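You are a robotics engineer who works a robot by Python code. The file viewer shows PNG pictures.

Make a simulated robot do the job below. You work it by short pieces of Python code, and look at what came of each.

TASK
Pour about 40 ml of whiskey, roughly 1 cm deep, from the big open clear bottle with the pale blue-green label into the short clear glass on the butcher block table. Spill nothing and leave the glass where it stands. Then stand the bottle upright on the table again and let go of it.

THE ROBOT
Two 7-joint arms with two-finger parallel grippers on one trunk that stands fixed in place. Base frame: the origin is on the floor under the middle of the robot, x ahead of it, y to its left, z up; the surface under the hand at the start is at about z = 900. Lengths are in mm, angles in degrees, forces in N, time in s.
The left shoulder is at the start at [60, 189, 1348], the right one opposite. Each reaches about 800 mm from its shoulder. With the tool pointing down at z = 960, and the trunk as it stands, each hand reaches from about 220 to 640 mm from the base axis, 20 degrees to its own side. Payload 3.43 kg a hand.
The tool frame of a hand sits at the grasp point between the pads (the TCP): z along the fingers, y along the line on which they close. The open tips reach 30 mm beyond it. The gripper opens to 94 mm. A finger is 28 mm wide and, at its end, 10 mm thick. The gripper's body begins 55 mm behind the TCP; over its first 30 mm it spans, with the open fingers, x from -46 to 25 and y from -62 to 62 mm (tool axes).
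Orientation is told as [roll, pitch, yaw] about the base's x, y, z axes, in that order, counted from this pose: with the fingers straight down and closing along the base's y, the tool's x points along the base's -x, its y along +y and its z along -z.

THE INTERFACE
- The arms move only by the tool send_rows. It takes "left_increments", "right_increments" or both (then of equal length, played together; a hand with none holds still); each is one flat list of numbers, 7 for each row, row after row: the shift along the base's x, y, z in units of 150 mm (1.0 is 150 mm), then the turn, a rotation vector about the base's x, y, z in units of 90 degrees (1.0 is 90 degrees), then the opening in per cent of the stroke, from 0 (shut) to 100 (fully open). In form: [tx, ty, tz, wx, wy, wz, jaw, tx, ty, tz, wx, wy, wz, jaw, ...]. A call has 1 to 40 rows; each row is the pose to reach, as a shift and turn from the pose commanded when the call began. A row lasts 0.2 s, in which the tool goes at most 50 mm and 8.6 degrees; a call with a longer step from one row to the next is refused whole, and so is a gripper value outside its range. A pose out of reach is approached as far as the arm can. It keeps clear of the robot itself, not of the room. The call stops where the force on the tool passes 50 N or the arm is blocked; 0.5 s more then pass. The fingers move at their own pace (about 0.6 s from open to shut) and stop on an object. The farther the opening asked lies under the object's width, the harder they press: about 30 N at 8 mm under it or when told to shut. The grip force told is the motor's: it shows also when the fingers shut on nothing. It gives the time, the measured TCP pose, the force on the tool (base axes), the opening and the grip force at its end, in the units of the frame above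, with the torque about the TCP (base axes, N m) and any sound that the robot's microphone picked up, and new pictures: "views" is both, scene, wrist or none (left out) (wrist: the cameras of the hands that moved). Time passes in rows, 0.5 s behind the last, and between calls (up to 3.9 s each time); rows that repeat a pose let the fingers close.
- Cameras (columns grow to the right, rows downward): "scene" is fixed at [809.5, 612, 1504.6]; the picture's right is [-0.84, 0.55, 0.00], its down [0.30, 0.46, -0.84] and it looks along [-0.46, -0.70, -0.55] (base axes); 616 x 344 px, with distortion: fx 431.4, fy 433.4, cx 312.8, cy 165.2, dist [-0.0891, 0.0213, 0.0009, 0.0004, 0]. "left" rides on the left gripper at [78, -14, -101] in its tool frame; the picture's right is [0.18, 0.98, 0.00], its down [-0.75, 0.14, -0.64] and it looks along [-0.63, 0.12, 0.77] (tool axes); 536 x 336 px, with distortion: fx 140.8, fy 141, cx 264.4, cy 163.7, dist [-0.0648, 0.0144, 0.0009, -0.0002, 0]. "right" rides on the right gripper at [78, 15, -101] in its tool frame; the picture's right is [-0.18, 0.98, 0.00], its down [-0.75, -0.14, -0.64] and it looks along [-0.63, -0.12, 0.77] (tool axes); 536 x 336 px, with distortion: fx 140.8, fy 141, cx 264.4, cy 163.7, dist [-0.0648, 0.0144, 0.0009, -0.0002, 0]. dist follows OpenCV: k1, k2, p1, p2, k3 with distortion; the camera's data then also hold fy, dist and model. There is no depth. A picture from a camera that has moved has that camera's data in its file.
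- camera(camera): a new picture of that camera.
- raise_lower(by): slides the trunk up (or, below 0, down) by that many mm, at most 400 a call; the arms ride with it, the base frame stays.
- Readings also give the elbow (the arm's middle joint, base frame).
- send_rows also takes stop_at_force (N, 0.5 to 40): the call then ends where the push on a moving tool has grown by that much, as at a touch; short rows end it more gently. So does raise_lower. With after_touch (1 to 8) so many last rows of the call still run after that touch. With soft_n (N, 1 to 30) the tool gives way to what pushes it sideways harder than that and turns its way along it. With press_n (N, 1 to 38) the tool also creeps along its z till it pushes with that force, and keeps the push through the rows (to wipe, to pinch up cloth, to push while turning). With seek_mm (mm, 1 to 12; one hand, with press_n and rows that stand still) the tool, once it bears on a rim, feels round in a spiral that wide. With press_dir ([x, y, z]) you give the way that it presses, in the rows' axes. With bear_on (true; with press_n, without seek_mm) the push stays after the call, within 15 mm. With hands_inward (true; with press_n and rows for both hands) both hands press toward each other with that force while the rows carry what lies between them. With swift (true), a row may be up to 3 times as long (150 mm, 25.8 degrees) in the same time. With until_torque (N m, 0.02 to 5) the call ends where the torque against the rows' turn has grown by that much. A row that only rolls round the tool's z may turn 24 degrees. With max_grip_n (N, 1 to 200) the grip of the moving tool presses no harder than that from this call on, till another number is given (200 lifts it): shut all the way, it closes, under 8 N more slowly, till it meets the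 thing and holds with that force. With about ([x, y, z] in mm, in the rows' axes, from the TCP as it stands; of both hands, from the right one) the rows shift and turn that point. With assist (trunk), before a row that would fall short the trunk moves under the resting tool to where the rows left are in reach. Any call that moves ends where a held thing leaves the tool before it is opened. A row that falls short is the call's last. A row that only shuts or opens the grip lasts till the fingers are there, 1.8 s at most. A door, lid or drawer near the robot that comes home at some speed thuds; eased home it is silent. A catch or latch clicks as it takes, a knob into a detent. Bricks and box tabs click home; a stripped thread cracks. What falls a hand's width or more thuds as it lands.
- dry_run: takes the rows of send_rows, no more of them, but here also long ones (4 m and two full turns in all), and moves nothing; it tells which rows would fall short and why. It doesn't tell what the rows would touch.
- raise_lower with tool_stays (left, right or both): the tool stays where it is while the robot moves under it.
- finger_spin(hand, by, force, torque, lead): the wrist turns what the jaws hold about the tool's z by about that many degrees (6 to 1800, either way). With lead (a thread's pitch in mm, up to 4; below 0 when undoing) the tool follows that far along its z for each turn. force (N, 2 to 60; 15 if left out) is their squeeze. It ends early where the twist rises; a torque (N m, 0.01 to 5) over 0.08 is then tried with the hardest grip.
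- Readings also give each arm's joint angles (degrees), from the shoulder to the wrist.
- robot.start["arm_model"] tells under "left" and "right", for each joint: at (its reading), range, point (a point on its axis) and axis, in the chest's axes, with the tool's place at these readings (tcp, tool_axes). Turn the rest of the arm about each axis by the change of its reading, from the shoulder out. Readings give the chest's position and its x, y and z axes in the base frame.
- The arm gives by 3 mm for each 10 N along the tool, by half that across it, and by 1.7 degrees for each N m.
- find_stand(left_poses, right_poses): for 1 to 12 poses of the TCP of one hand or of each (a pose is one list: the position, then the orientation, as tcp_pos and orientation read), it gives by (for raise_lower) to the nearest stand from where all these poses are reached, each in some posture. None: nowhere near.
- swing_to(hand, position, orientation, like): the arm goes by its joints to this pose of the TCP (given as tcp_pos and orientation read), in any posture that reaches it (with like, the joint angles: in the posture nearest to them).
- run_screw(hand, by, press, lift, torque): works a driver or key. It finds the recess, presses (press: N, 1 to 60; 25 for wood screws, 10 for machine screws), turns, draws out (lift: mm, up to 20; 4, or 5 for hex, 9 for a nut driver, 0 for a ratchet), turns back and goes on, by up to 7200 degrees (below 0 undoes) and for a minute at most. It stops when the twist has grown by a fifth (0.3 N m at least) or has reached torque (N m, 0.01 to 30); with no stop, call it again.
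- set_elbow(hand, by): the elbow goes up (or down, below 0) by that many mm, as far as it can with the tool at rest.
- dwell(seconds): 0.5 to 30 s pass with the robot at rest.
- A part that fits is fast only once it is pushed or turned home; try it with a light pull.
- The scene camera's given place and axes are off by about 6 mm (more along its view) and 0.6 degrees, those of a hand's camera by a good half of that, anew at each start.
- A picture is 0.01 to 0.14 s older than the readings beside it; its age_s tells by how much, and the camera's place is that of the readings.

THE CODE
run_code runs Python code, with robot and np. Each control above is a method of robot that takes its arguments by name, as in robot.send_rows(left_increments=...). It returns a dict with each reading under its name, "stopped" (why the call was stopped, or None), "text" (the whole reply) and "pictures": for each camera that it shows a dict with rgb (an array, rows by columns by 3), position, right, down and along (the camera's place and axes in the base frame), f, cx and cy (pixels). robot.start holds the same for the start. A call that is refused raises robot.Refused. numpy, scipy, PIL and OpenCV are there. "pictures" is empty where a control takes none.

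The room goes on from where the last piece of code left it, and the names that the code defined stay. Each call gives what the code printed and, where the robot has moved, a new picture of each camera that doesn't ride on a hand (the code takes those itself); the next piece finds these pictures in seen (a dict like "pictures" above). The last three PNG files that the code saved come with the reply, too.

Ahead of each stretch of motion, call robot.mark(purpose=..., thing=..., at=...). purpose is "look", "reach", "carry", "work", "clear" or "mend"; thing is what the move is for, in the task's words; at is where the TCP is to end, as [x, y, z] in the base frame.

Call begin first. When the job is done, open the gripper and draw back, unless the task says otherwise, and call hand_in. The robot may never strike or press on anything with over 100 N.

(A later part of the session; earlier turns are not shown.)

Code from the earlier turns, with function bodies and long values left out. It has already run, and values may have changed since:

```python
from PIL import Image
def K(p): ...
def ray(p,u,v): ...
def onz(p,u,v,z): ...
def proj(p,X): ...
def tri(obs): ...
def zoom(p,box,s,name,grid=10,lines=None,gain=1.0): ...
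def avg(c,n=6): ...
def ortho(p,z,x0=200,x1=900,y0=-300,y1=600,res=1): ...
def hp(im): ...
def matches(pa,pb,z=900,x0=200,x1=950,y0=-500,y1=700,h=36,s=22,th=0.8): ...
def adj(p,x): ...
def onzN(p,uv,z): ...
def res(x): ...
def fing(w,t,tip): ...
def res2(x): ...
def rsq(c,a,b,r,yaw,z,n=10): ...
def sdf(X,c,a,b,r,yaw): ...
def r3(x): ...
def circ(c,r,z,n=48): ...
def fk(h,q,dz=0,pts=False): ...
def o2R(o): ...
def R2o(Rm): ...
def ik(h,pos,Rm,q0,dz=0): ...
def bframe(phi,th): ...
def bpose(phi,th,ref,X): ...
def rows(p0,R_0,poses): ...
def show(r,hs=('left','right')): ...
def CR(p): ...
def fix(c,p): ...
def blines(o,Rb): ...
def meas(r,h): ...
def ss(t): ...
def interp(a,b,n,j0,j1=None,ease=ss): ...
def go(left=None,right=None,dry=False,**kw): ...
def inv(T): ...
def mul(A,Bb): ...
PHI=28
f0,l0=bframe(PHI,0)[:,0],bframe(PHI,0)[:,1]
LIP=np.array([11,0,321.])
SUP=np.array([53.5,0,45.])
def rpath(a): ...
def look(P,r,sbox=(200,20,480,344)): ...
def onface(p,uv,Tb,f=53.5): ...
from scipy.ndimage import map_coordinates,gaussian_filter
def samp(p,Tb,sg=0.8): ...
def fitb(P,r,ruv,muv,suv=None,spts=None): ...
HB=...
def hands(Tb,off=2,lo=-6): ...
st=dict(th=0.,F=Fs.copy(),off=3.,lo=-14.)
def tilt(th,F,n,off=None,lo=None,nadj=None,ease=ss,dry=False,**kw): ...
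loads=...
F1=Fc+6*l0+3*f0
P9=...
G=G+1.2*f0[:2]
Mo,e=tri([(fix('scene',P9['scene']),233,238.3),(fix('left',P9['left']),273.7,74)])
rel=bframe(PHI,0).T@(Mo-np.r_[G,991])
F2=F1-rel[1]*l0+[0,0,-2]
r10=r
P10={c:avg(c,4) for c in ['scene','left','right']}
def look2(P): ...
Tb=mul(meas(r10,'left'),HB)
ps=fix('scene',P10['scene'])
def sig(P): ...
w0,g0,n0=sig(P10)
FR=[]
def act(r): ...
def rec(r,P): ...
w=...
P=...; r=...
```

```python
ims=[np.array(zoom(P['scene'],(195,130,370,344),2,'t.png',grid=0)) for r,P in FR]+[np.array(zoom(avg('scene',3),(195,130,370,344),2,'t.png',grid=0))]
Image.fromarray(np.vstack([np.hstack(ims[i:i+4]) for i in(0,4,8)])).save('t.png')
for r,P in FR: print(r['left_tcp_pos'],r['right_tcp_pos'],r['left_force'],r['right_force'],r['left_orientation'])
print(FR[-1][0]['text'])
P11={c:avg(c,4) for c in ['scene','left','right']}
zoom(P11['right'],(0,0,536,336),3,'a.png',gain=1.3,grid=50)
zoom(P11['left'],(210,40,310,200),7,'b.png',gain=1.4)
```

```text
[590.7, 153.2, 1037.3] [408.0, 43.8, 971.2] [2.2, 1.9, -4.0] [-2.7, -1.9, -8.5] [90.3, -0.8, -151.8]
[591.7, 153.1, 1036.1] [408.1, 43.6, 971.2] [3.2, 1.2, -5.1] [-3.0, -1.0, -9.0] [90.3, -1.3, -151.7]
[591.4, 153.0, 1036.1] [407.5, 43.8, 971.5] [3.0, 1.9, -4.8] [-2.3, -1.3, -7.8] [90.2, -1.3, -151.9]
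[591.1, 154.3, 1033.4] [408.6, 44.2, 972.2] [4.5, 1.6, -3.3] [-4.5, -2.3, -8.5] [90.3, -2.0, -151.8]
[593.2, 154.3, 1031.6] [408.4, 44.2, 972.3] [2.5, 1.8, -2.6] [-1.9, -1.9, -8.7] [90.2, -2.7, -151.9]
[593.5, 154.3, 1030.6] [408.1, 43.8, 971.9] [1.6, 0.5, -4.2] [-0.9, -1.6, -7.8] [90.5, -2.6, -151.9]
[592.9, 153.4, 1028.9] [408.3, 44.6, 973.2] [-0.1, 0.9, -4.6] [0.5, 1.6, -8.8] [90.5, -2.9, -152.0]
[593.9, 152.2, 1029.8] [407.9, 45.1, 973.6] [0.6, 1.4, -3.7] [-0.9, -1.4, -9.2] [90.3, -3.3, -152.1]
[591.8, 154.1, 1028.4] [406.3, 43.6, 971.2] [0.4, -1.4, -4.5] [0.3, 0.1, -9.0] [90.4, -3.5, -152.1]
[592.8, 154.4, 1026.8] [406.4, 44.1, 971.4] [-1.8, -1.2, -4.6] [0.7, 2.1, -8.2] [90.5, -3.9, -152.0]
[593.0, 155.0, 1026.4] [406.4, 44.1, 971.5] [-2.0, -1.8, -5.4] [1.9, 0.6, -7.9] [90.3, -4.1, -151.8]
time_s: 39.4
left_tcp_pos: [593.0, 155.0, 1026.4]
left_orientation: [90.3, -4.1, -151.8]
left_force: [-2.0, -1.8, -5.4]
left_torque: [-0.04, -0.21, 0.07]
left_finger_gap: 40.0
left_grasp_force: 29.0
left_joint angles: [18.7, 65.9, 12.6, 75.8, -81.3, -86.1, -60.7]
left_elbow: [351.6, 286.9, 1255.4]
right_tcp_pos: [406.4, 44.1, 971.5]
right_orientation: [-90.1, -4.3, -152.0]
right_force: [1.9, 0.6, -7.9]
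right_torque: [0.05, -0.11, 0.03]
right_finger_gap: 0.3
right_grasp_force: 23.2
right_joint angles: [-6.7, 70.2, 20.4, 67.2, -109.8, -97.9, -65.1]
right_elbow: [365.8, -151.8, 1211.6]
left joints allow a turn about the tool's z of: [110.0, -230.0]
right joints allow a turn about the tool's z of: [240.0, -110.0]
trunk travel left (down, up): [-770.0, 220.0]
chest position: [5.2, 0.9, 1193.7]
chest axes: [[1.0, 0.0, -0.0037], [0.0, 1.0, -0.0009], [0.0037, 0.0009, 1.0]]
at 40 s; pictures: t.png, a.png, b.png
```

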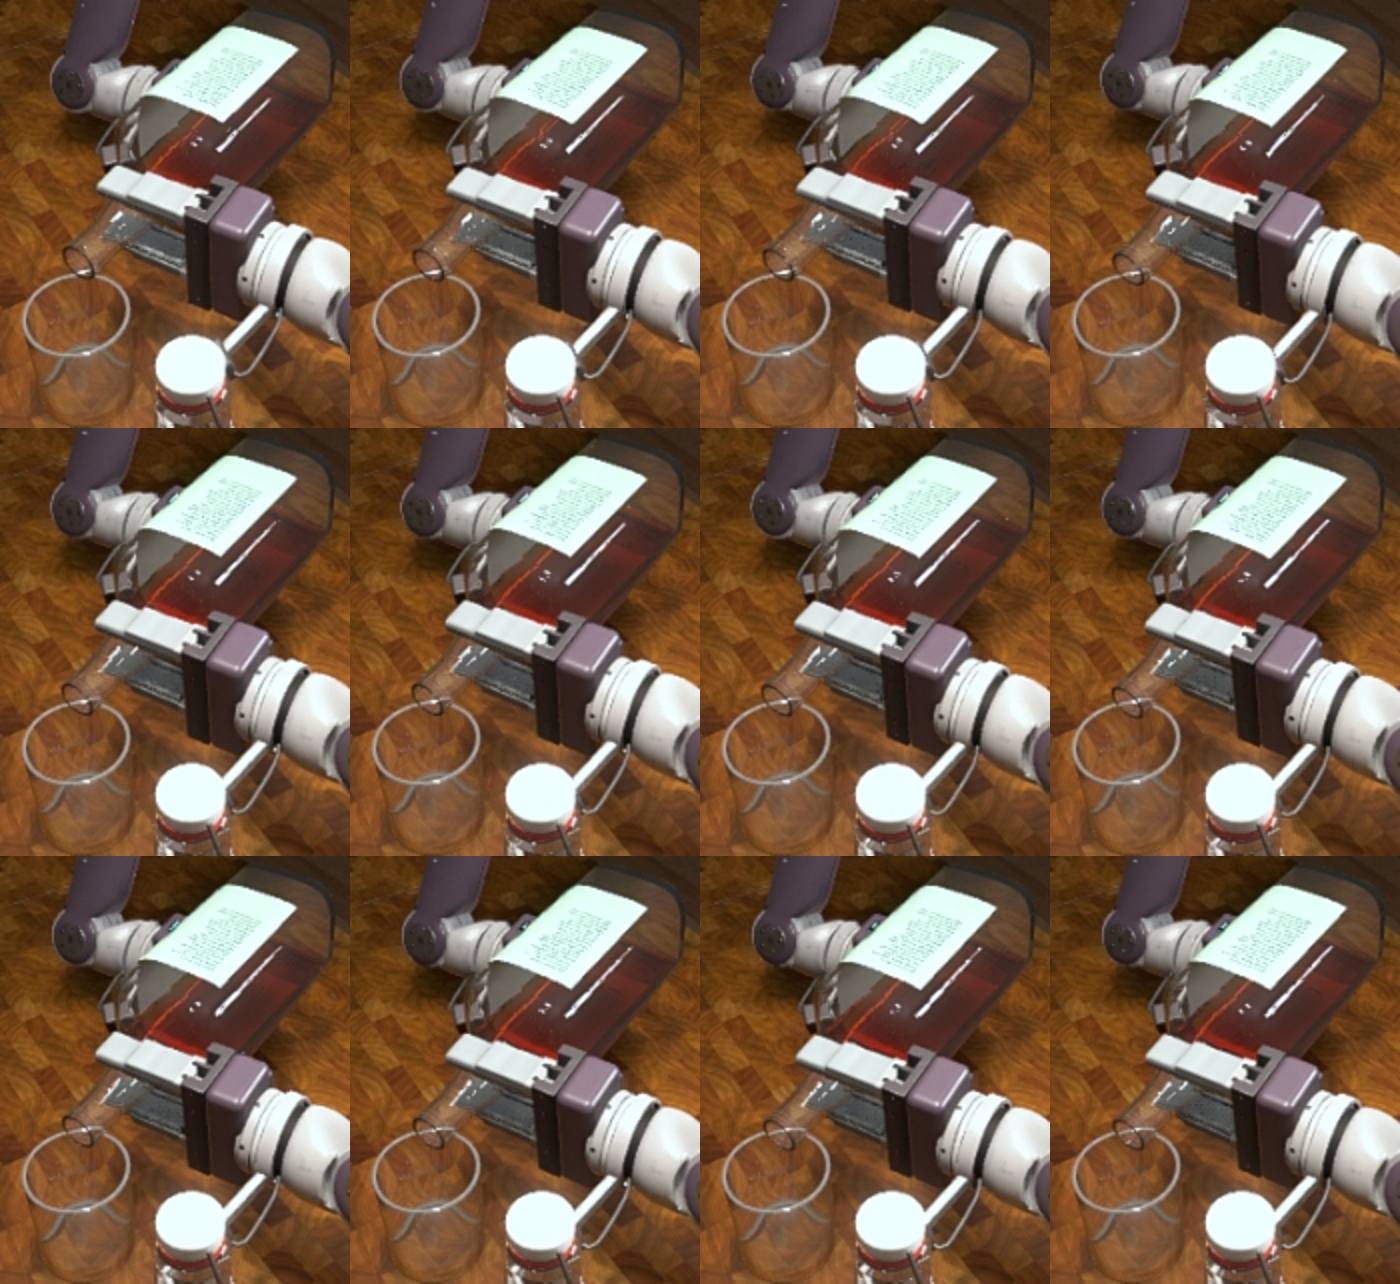

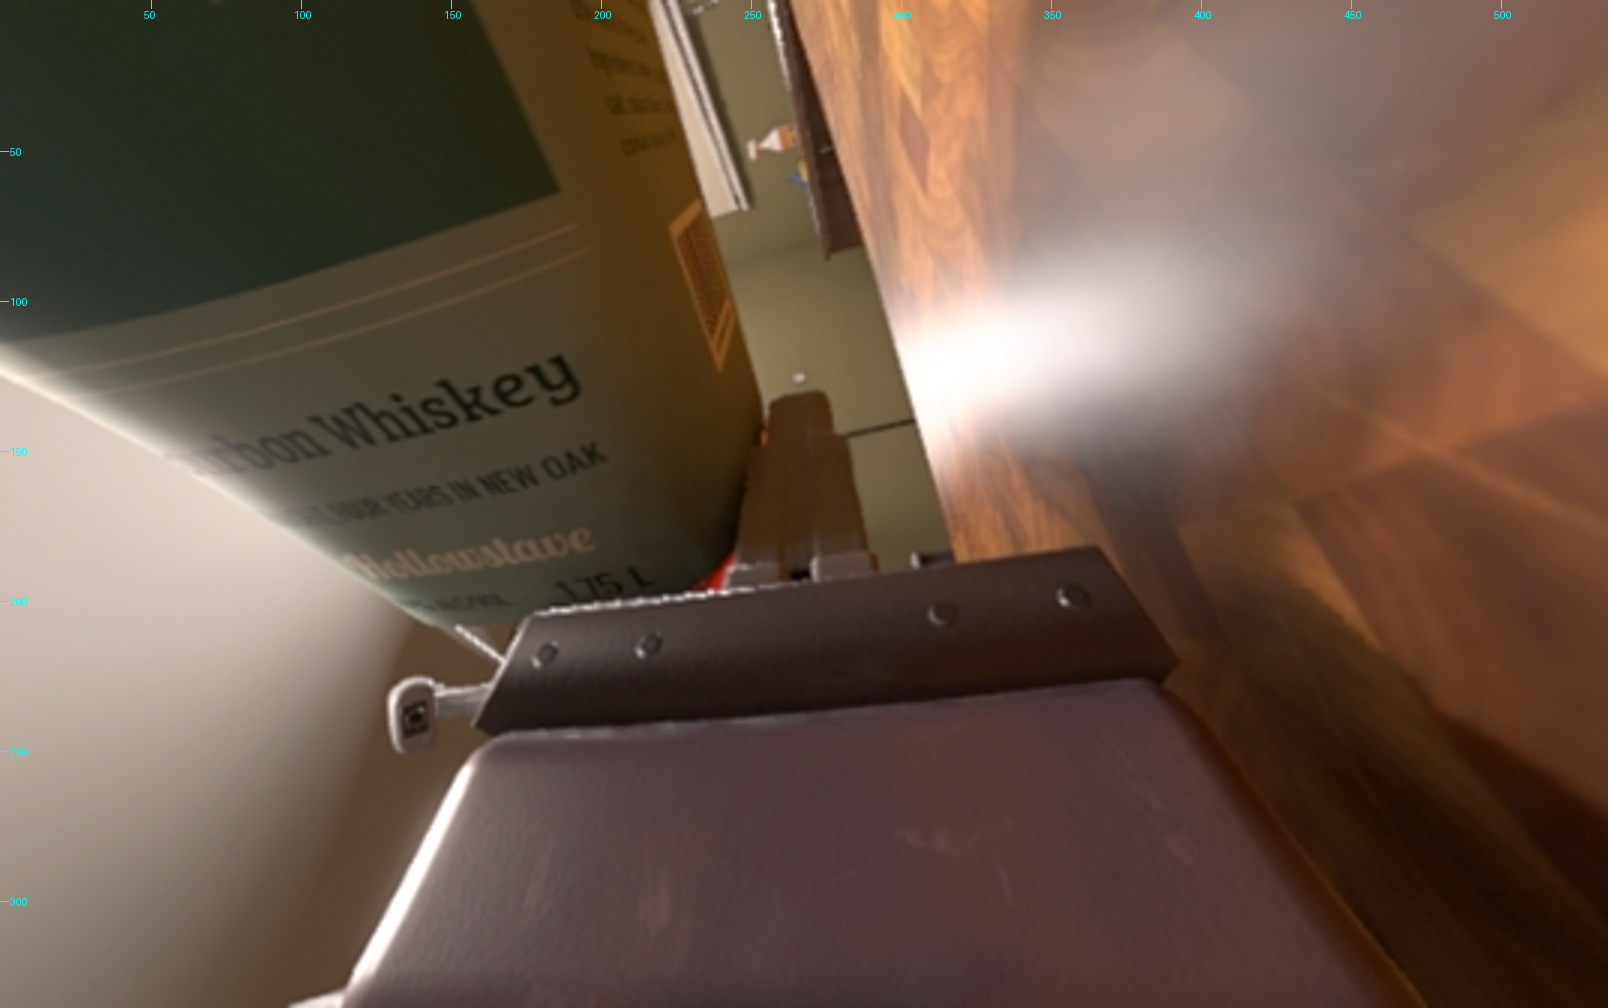

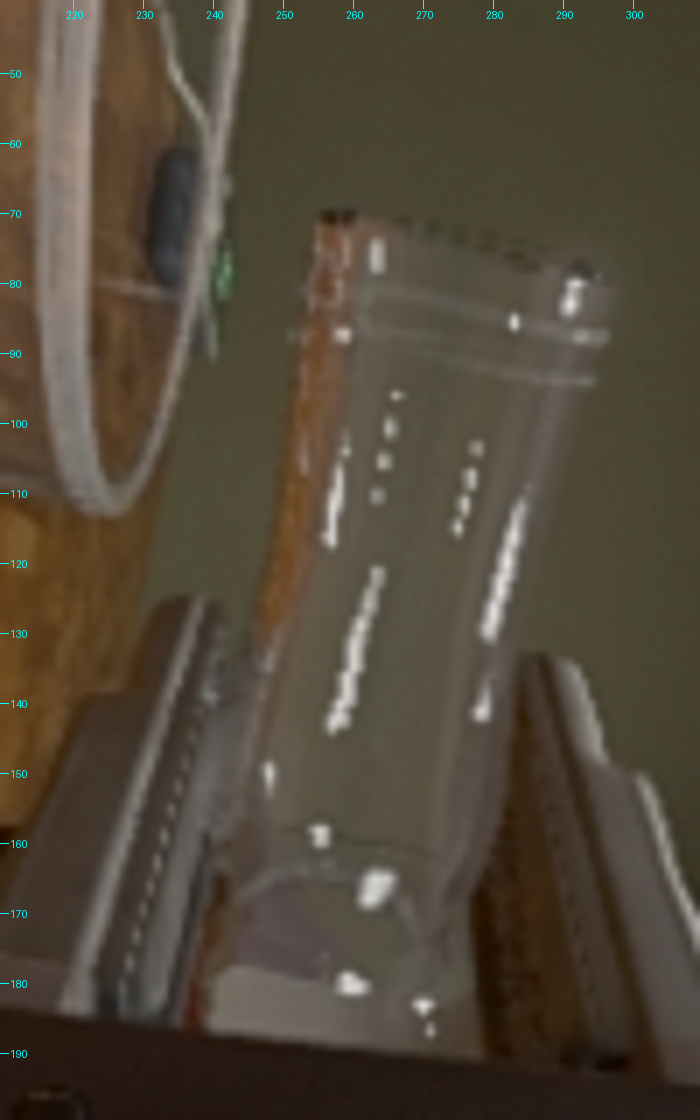

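```python
Tn=bpose(PHI,st['th'],SUP,st['F']);LP=Tn[0]+Tn[1]@LIP;print(LP)
def Fof(th):
    T=bpose(PHI,th,LIP,LP);return T[0]+T[1]@SUP
def sig(P):
    l=gaussian_filter(P['left']['rgb'].astype(float),(.6,.6,0));s=P['scene']['rgb'].astype(float)
    red=(l[...,0]-l[...,1]>18)&(l[...,2]<0.6*l[...,0])
    w=red[55:80,247:252].sum()/5
    g=s[312:332,226:250].mean((0,1))/s[300:340,150:200].mean((0,1))
    return w,g,red[135:165,243:262].sum()
w0,g0,n0=sig(P11);print(w0,g0,n0)
for th in np.arange(95.0,98.3,0.4):
    r=tilt(th,Fof(th),2,ease=lambda t:t,views='both');P=r['pictures']
    w,g,nk=rec(r,P)
    if w>0.3 or abs(g-1).max()>0.04 or nk>n0+25 or r['stopped']: break
if w>8:
    th=st['th']-1.5;r=tilt(th,Fof(th),2,views='both');P=r['pictures'];rec(r,P)
look2(P)
```

```text
[ 651.67  178.79 1009.66]
0.0 [1.11 1.34 1.91] 0
41.1 95.0 94.37 stream 0.0 [1. 1. 1.] 0 None {}
42.1 95.4 95.43 stream 0.0 [1. 1. 1.] 0 None {}
42.9 95.8 96.38 stream 0.0 [1. 1. 1.] 36 None {}
at 43 s; pictures: scene, a.png, b.png
```

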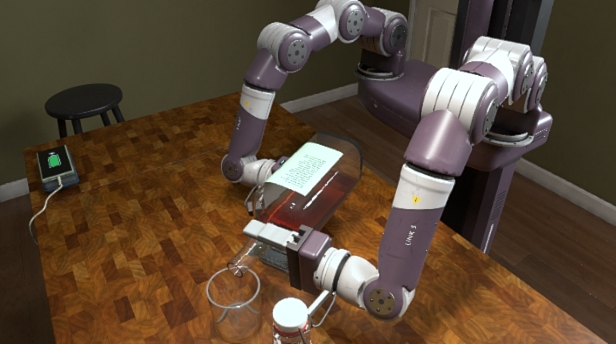

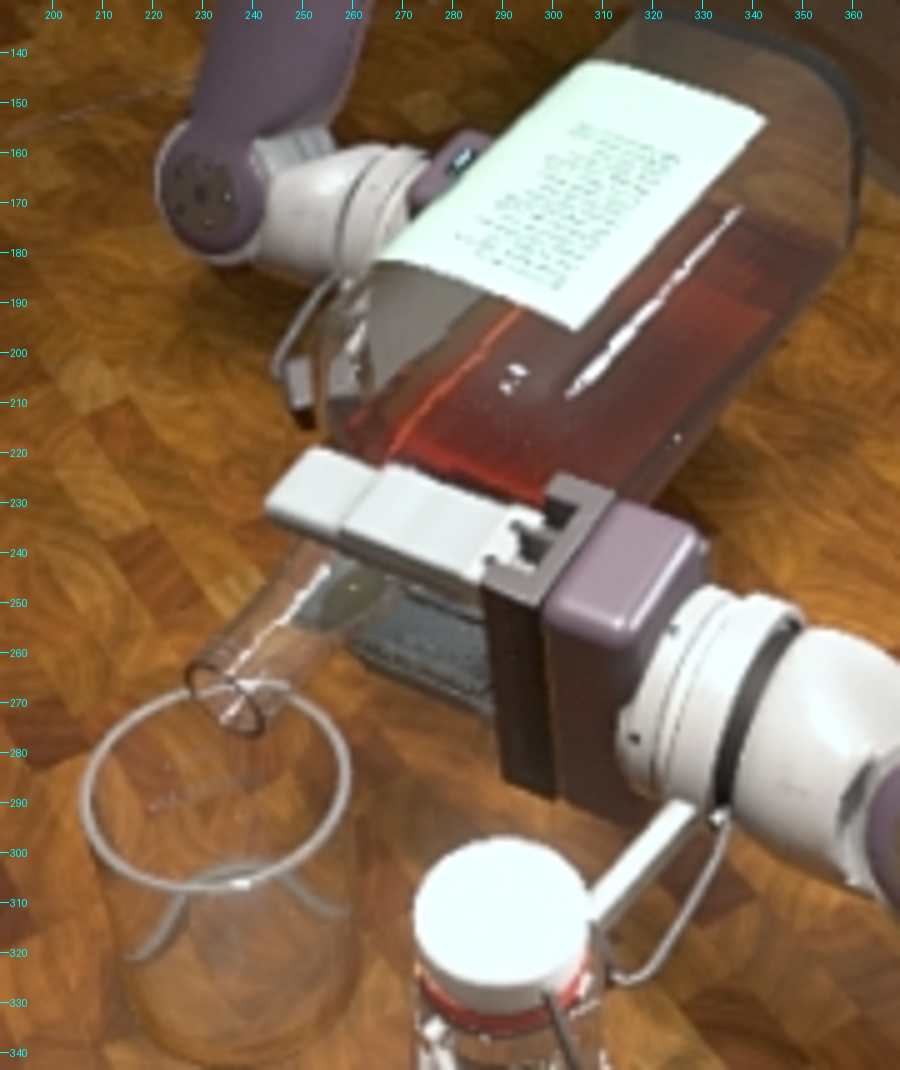

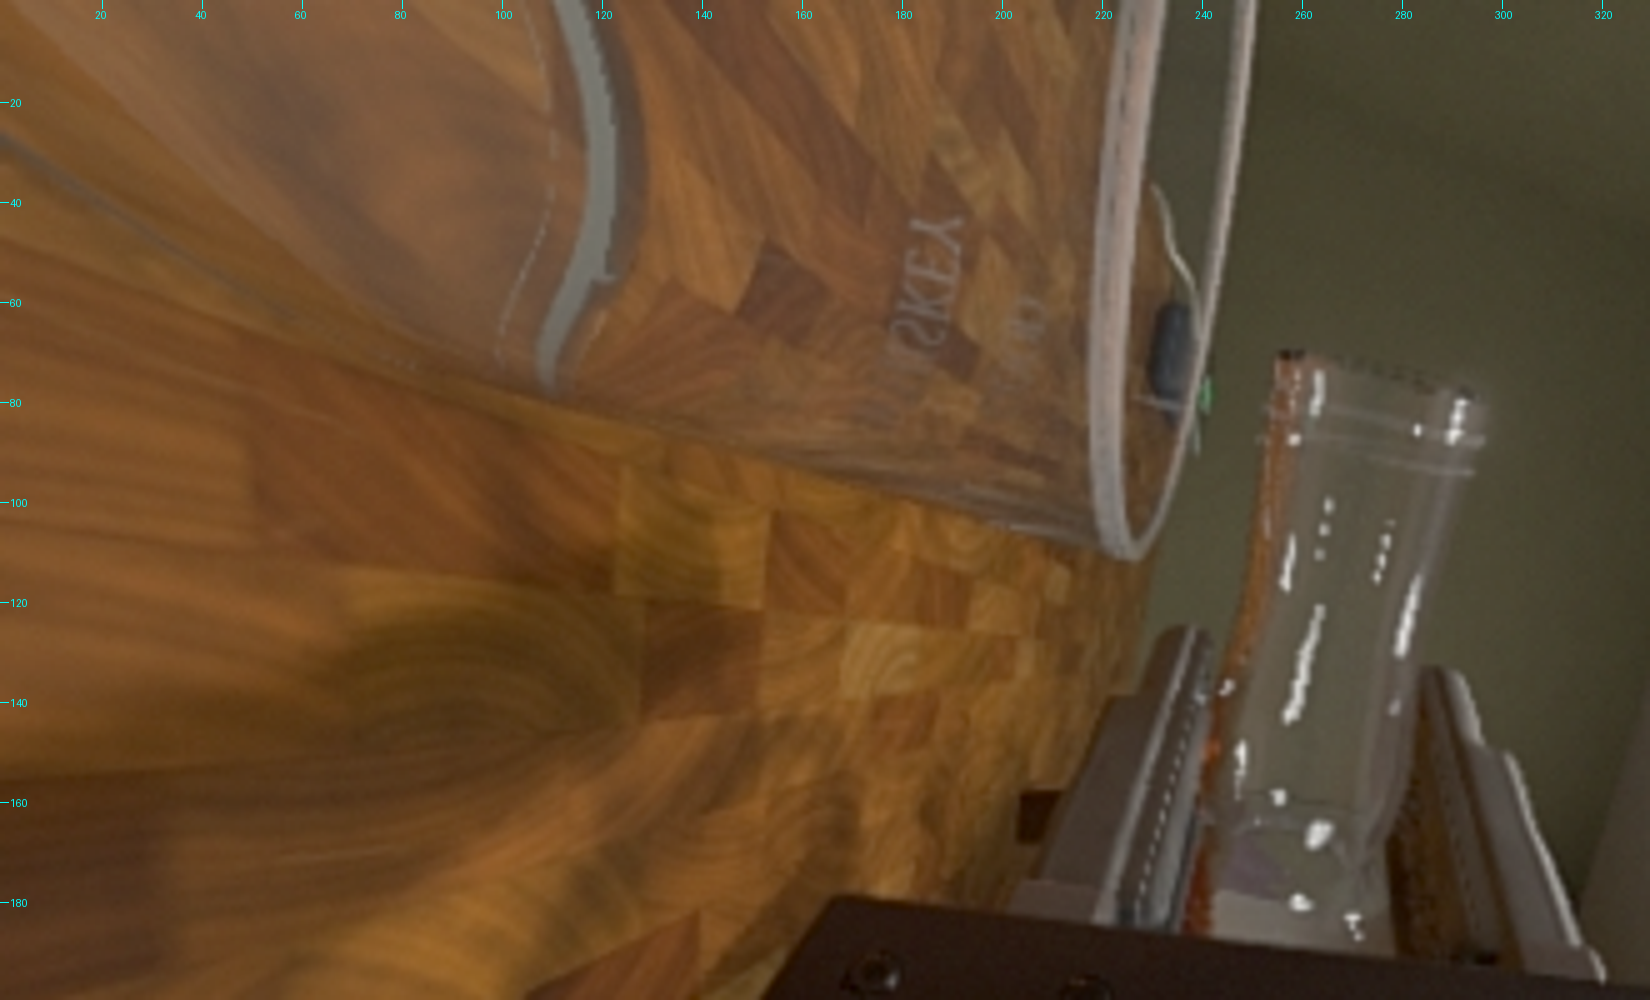

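```python
P12={c:avg(c,3) for c in ['scene','left']};print(sig(P12),P12['left']['position'],P['left']['position'])
def look3(P):
    zoom(P['scene'],(195,225,290,344),8,'a.png',gain=1.2,grid=10)
    zoom(P['left'],(0,0,330,200),5,'b.png',gain=1.4,grid=20)
look3(P12)
```

```text
(np.float64(0.0), array([0.99, 1.01, 1.11]), np.int64(94)) [ 611.4  280.2 1003.4] [ 611.5  280.2 1003.6]
at 47 s; pictures: a.png, b.png
```

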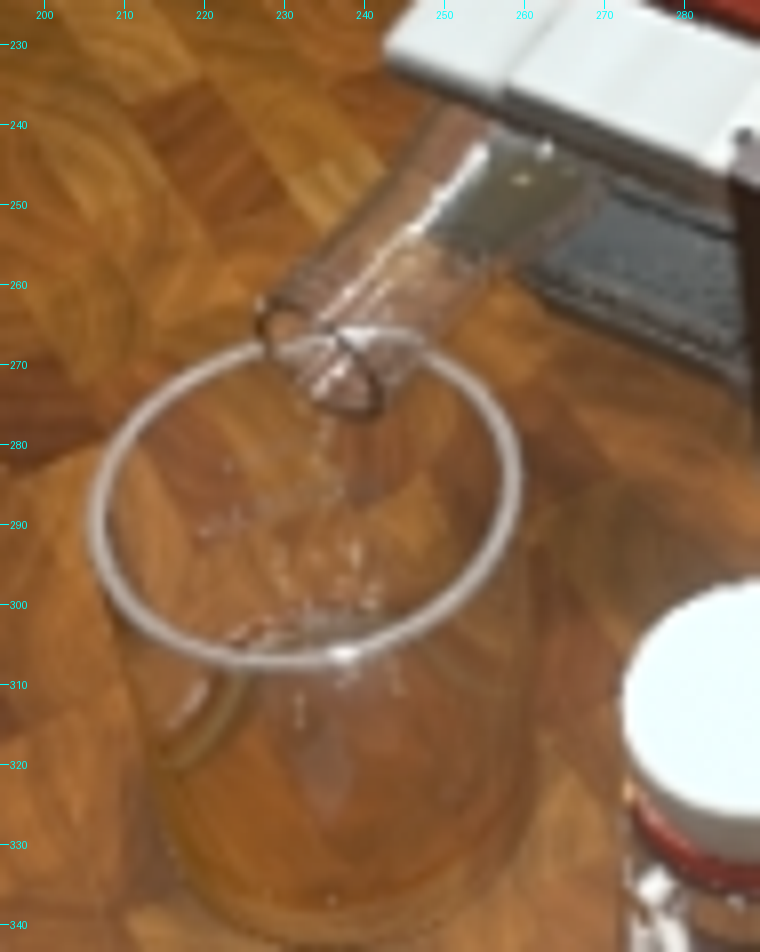

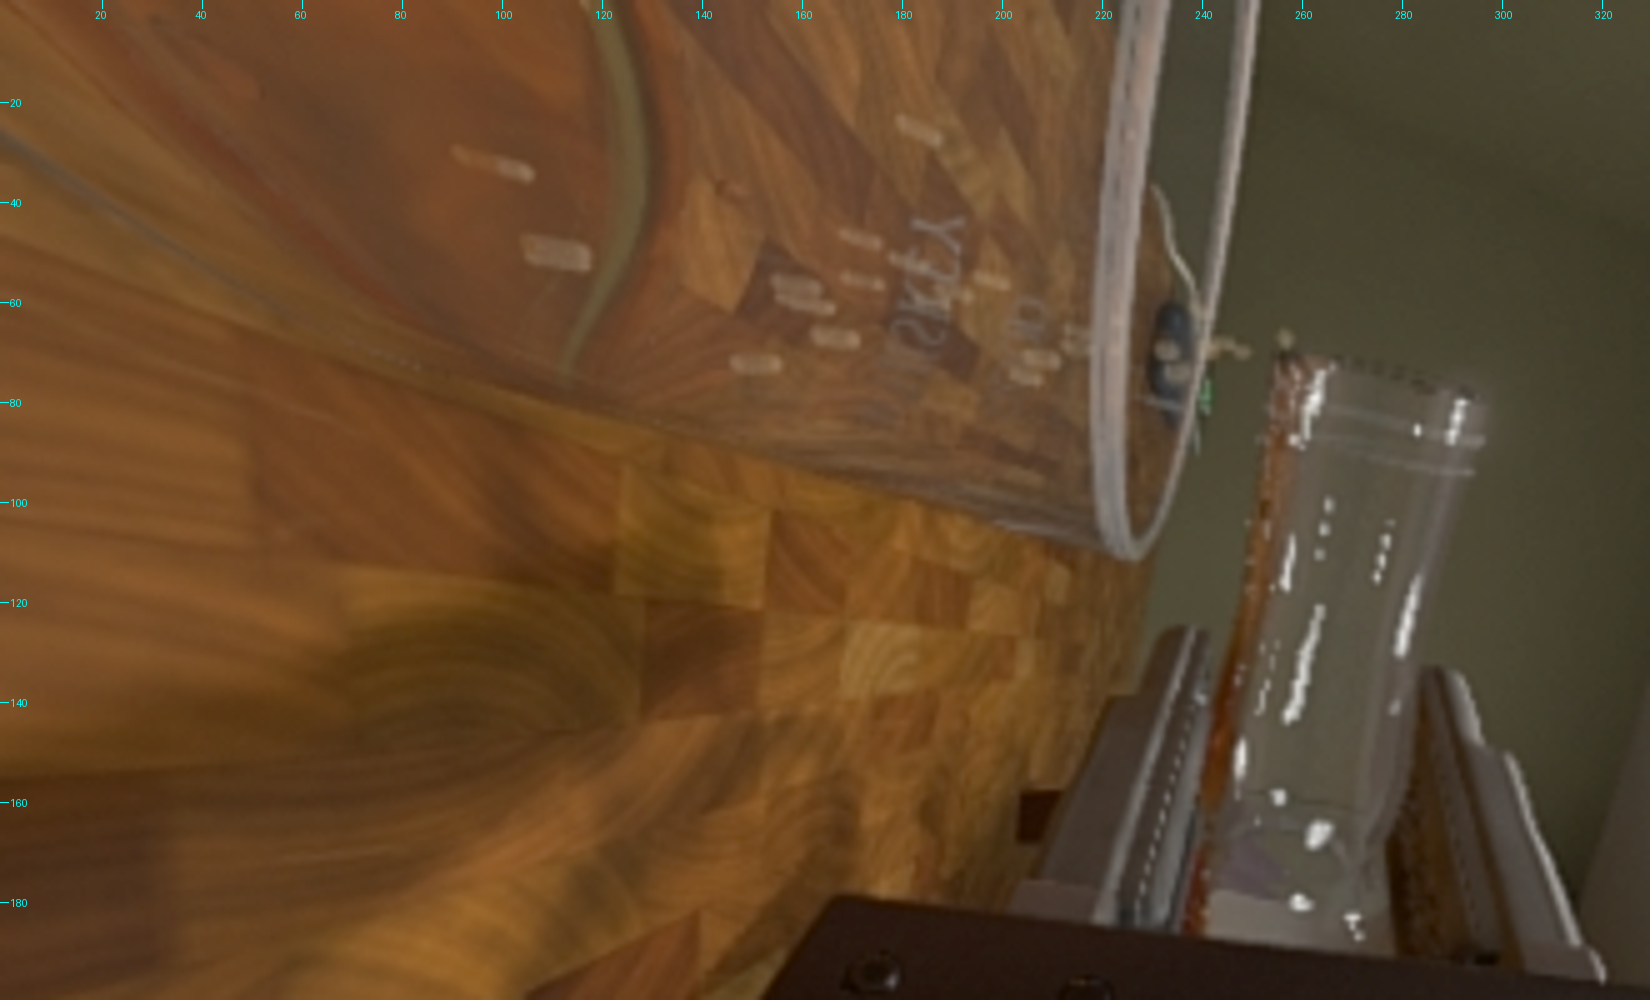

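```python
P13={c:avg(c,3) for c in ['left','scene']}
def ng(p):
    a=gaussian_filter(p['rgb'][0:90,80:255].astype(float).mean(2),1);return a/a.mean()*80
dif=abs(ng(P13['left'])-ng(P12['left']));print(dif.max(),(dif>7).sum(),sig(P13))
if (dif>7).sum()>25:
    th=st['th']-2.5;r=tilt(th,Fof(th),3,views='both');rec(r,r['pictures'])
    P14={c:avg(c,4) for c in ['left','scene']}
else: P14=P13
ims=[np.array(zoom(p['left'],(0,0,260,90),6,'t.png',gain=1.4)) for p in(P,P12,P13,P14)]
Image.fromarray(np.vstack(ims[:2])).save('t.png');Image.fromarray(np.vstack(ims[2:])).save('a.png')
ims=[np.array(zoom(p['scene'],(205,285,268,344),8,'b.png',gain=1.2)) for p in(P,P12,P13,P14)]
Image.fromarray(np.vstack([np.hstack(ims[:2]),np.hstack(ims[2:])])).save('b.png')
```

```text
48.624544220697416 1630 (np.float64(0.0), array([0.96, 0.95, 1.03]), np.int64(104))
52.6 93.3 92.81 stream 0.0 [0.89 0.74 0.57] 70 None {}
at 53 s; pictures: scene, t.png, a.png, b.png
```

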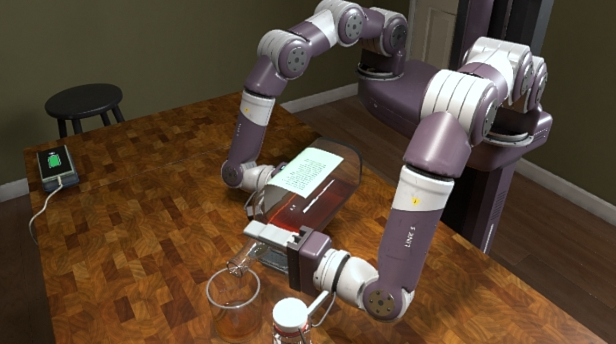

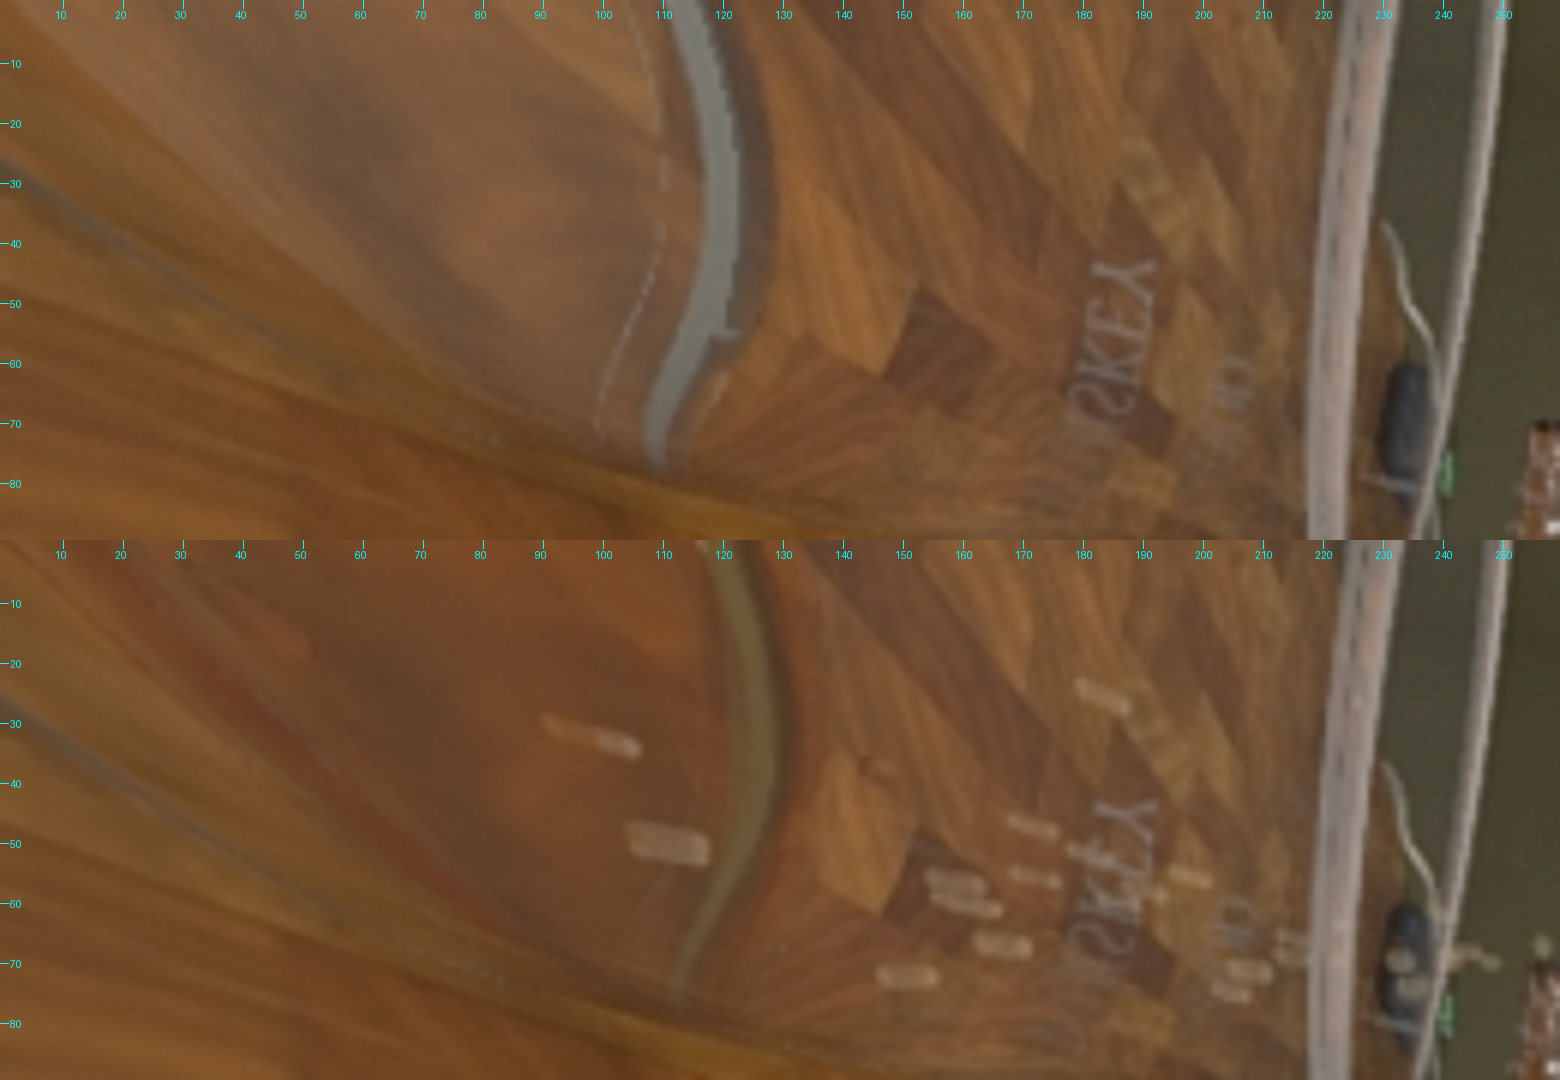

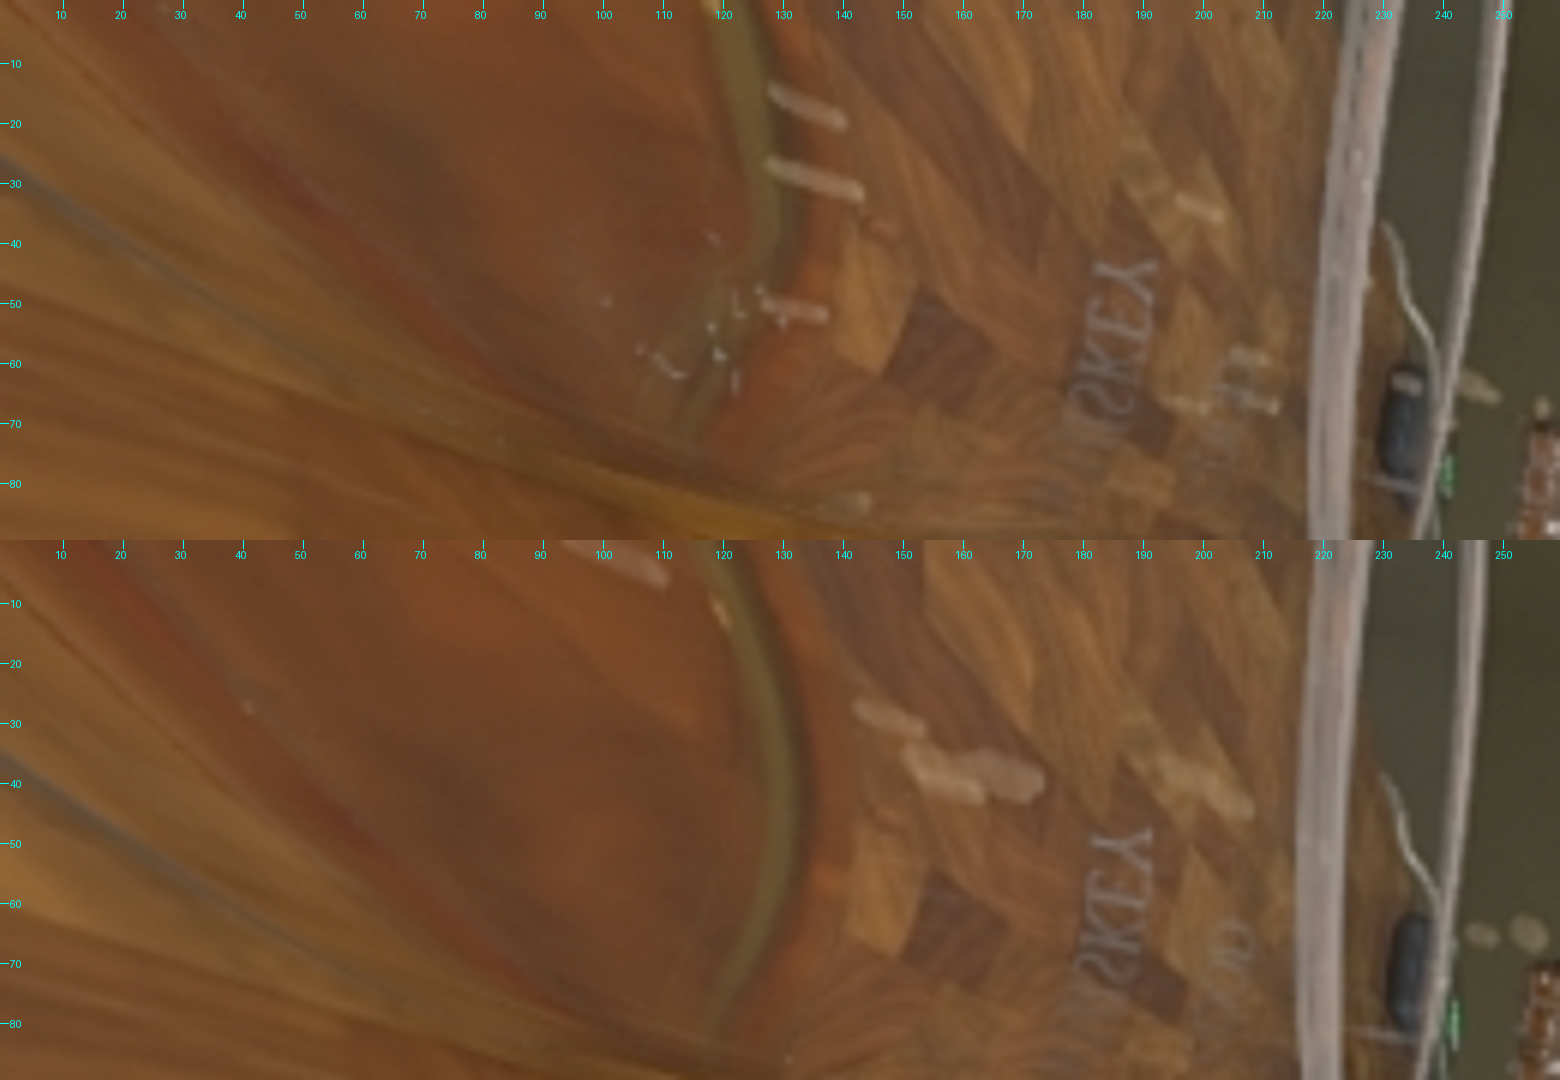

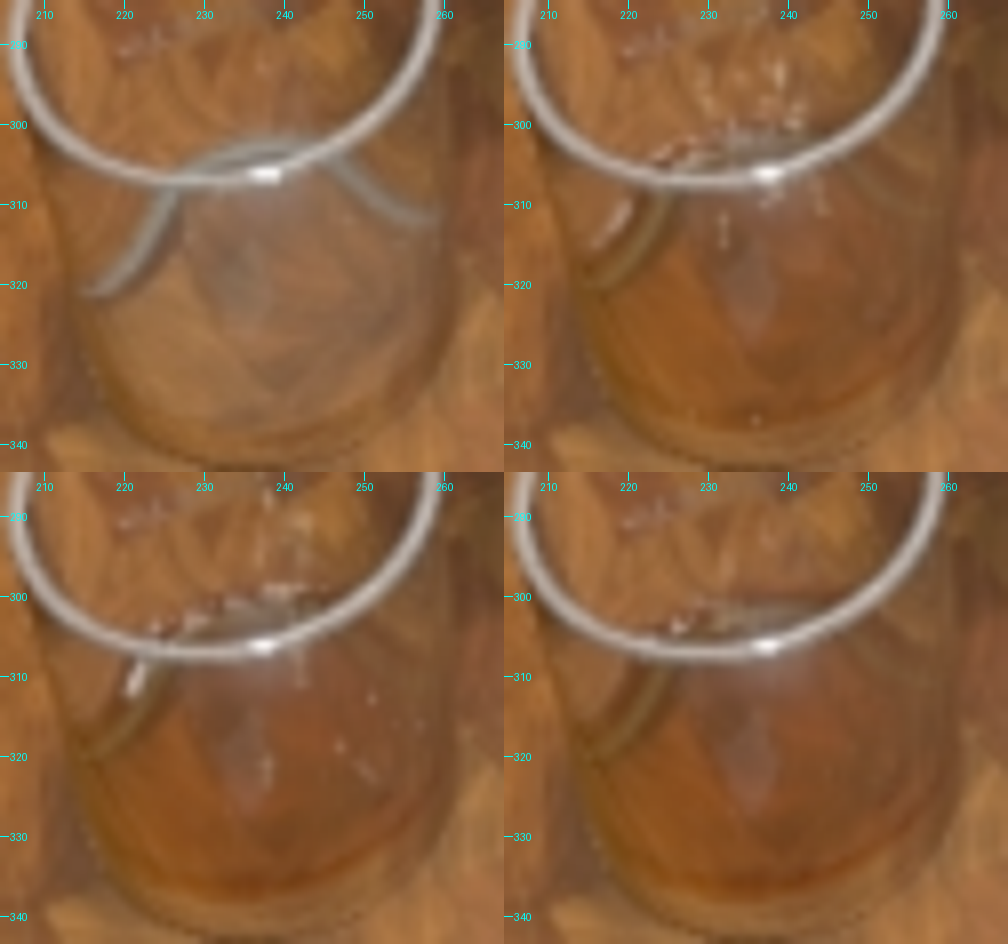

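```python
P15={c:avg(c,8) for c in ['left','scene']}
def enh(p,box,s,name,lines=None):
    q=dict(p);a=gaussian_filter(p['rgb'].astype(float),(.5,.5,0));c=a[box[1]:box[3],box[0]:box[2]].reshape(-1,3)
    lo,hi=np.percentile(c,.5,0),np.percentile(c,97,0)
    q['rgb']=np.clip((a-lo)/(hi-lo)*230+15,0,255).astype(np.uint8);return zoom(q,box,s,name,lines=lines)
enh(P15['left'],(0,0,170,105),9,'a.png')
enh(P15['scene'],(205,285,268,344),14,'b.png')
zoom(P15['left'],(150,0,320,200),6,'c.png',gain=1.4);print(sig(P15))
```

```text
(np.float64(0.0), array([0.88, 1.05, 1.62]), np.int64(45))
at 54 s; pictures: a.png, b.png, c.png
```

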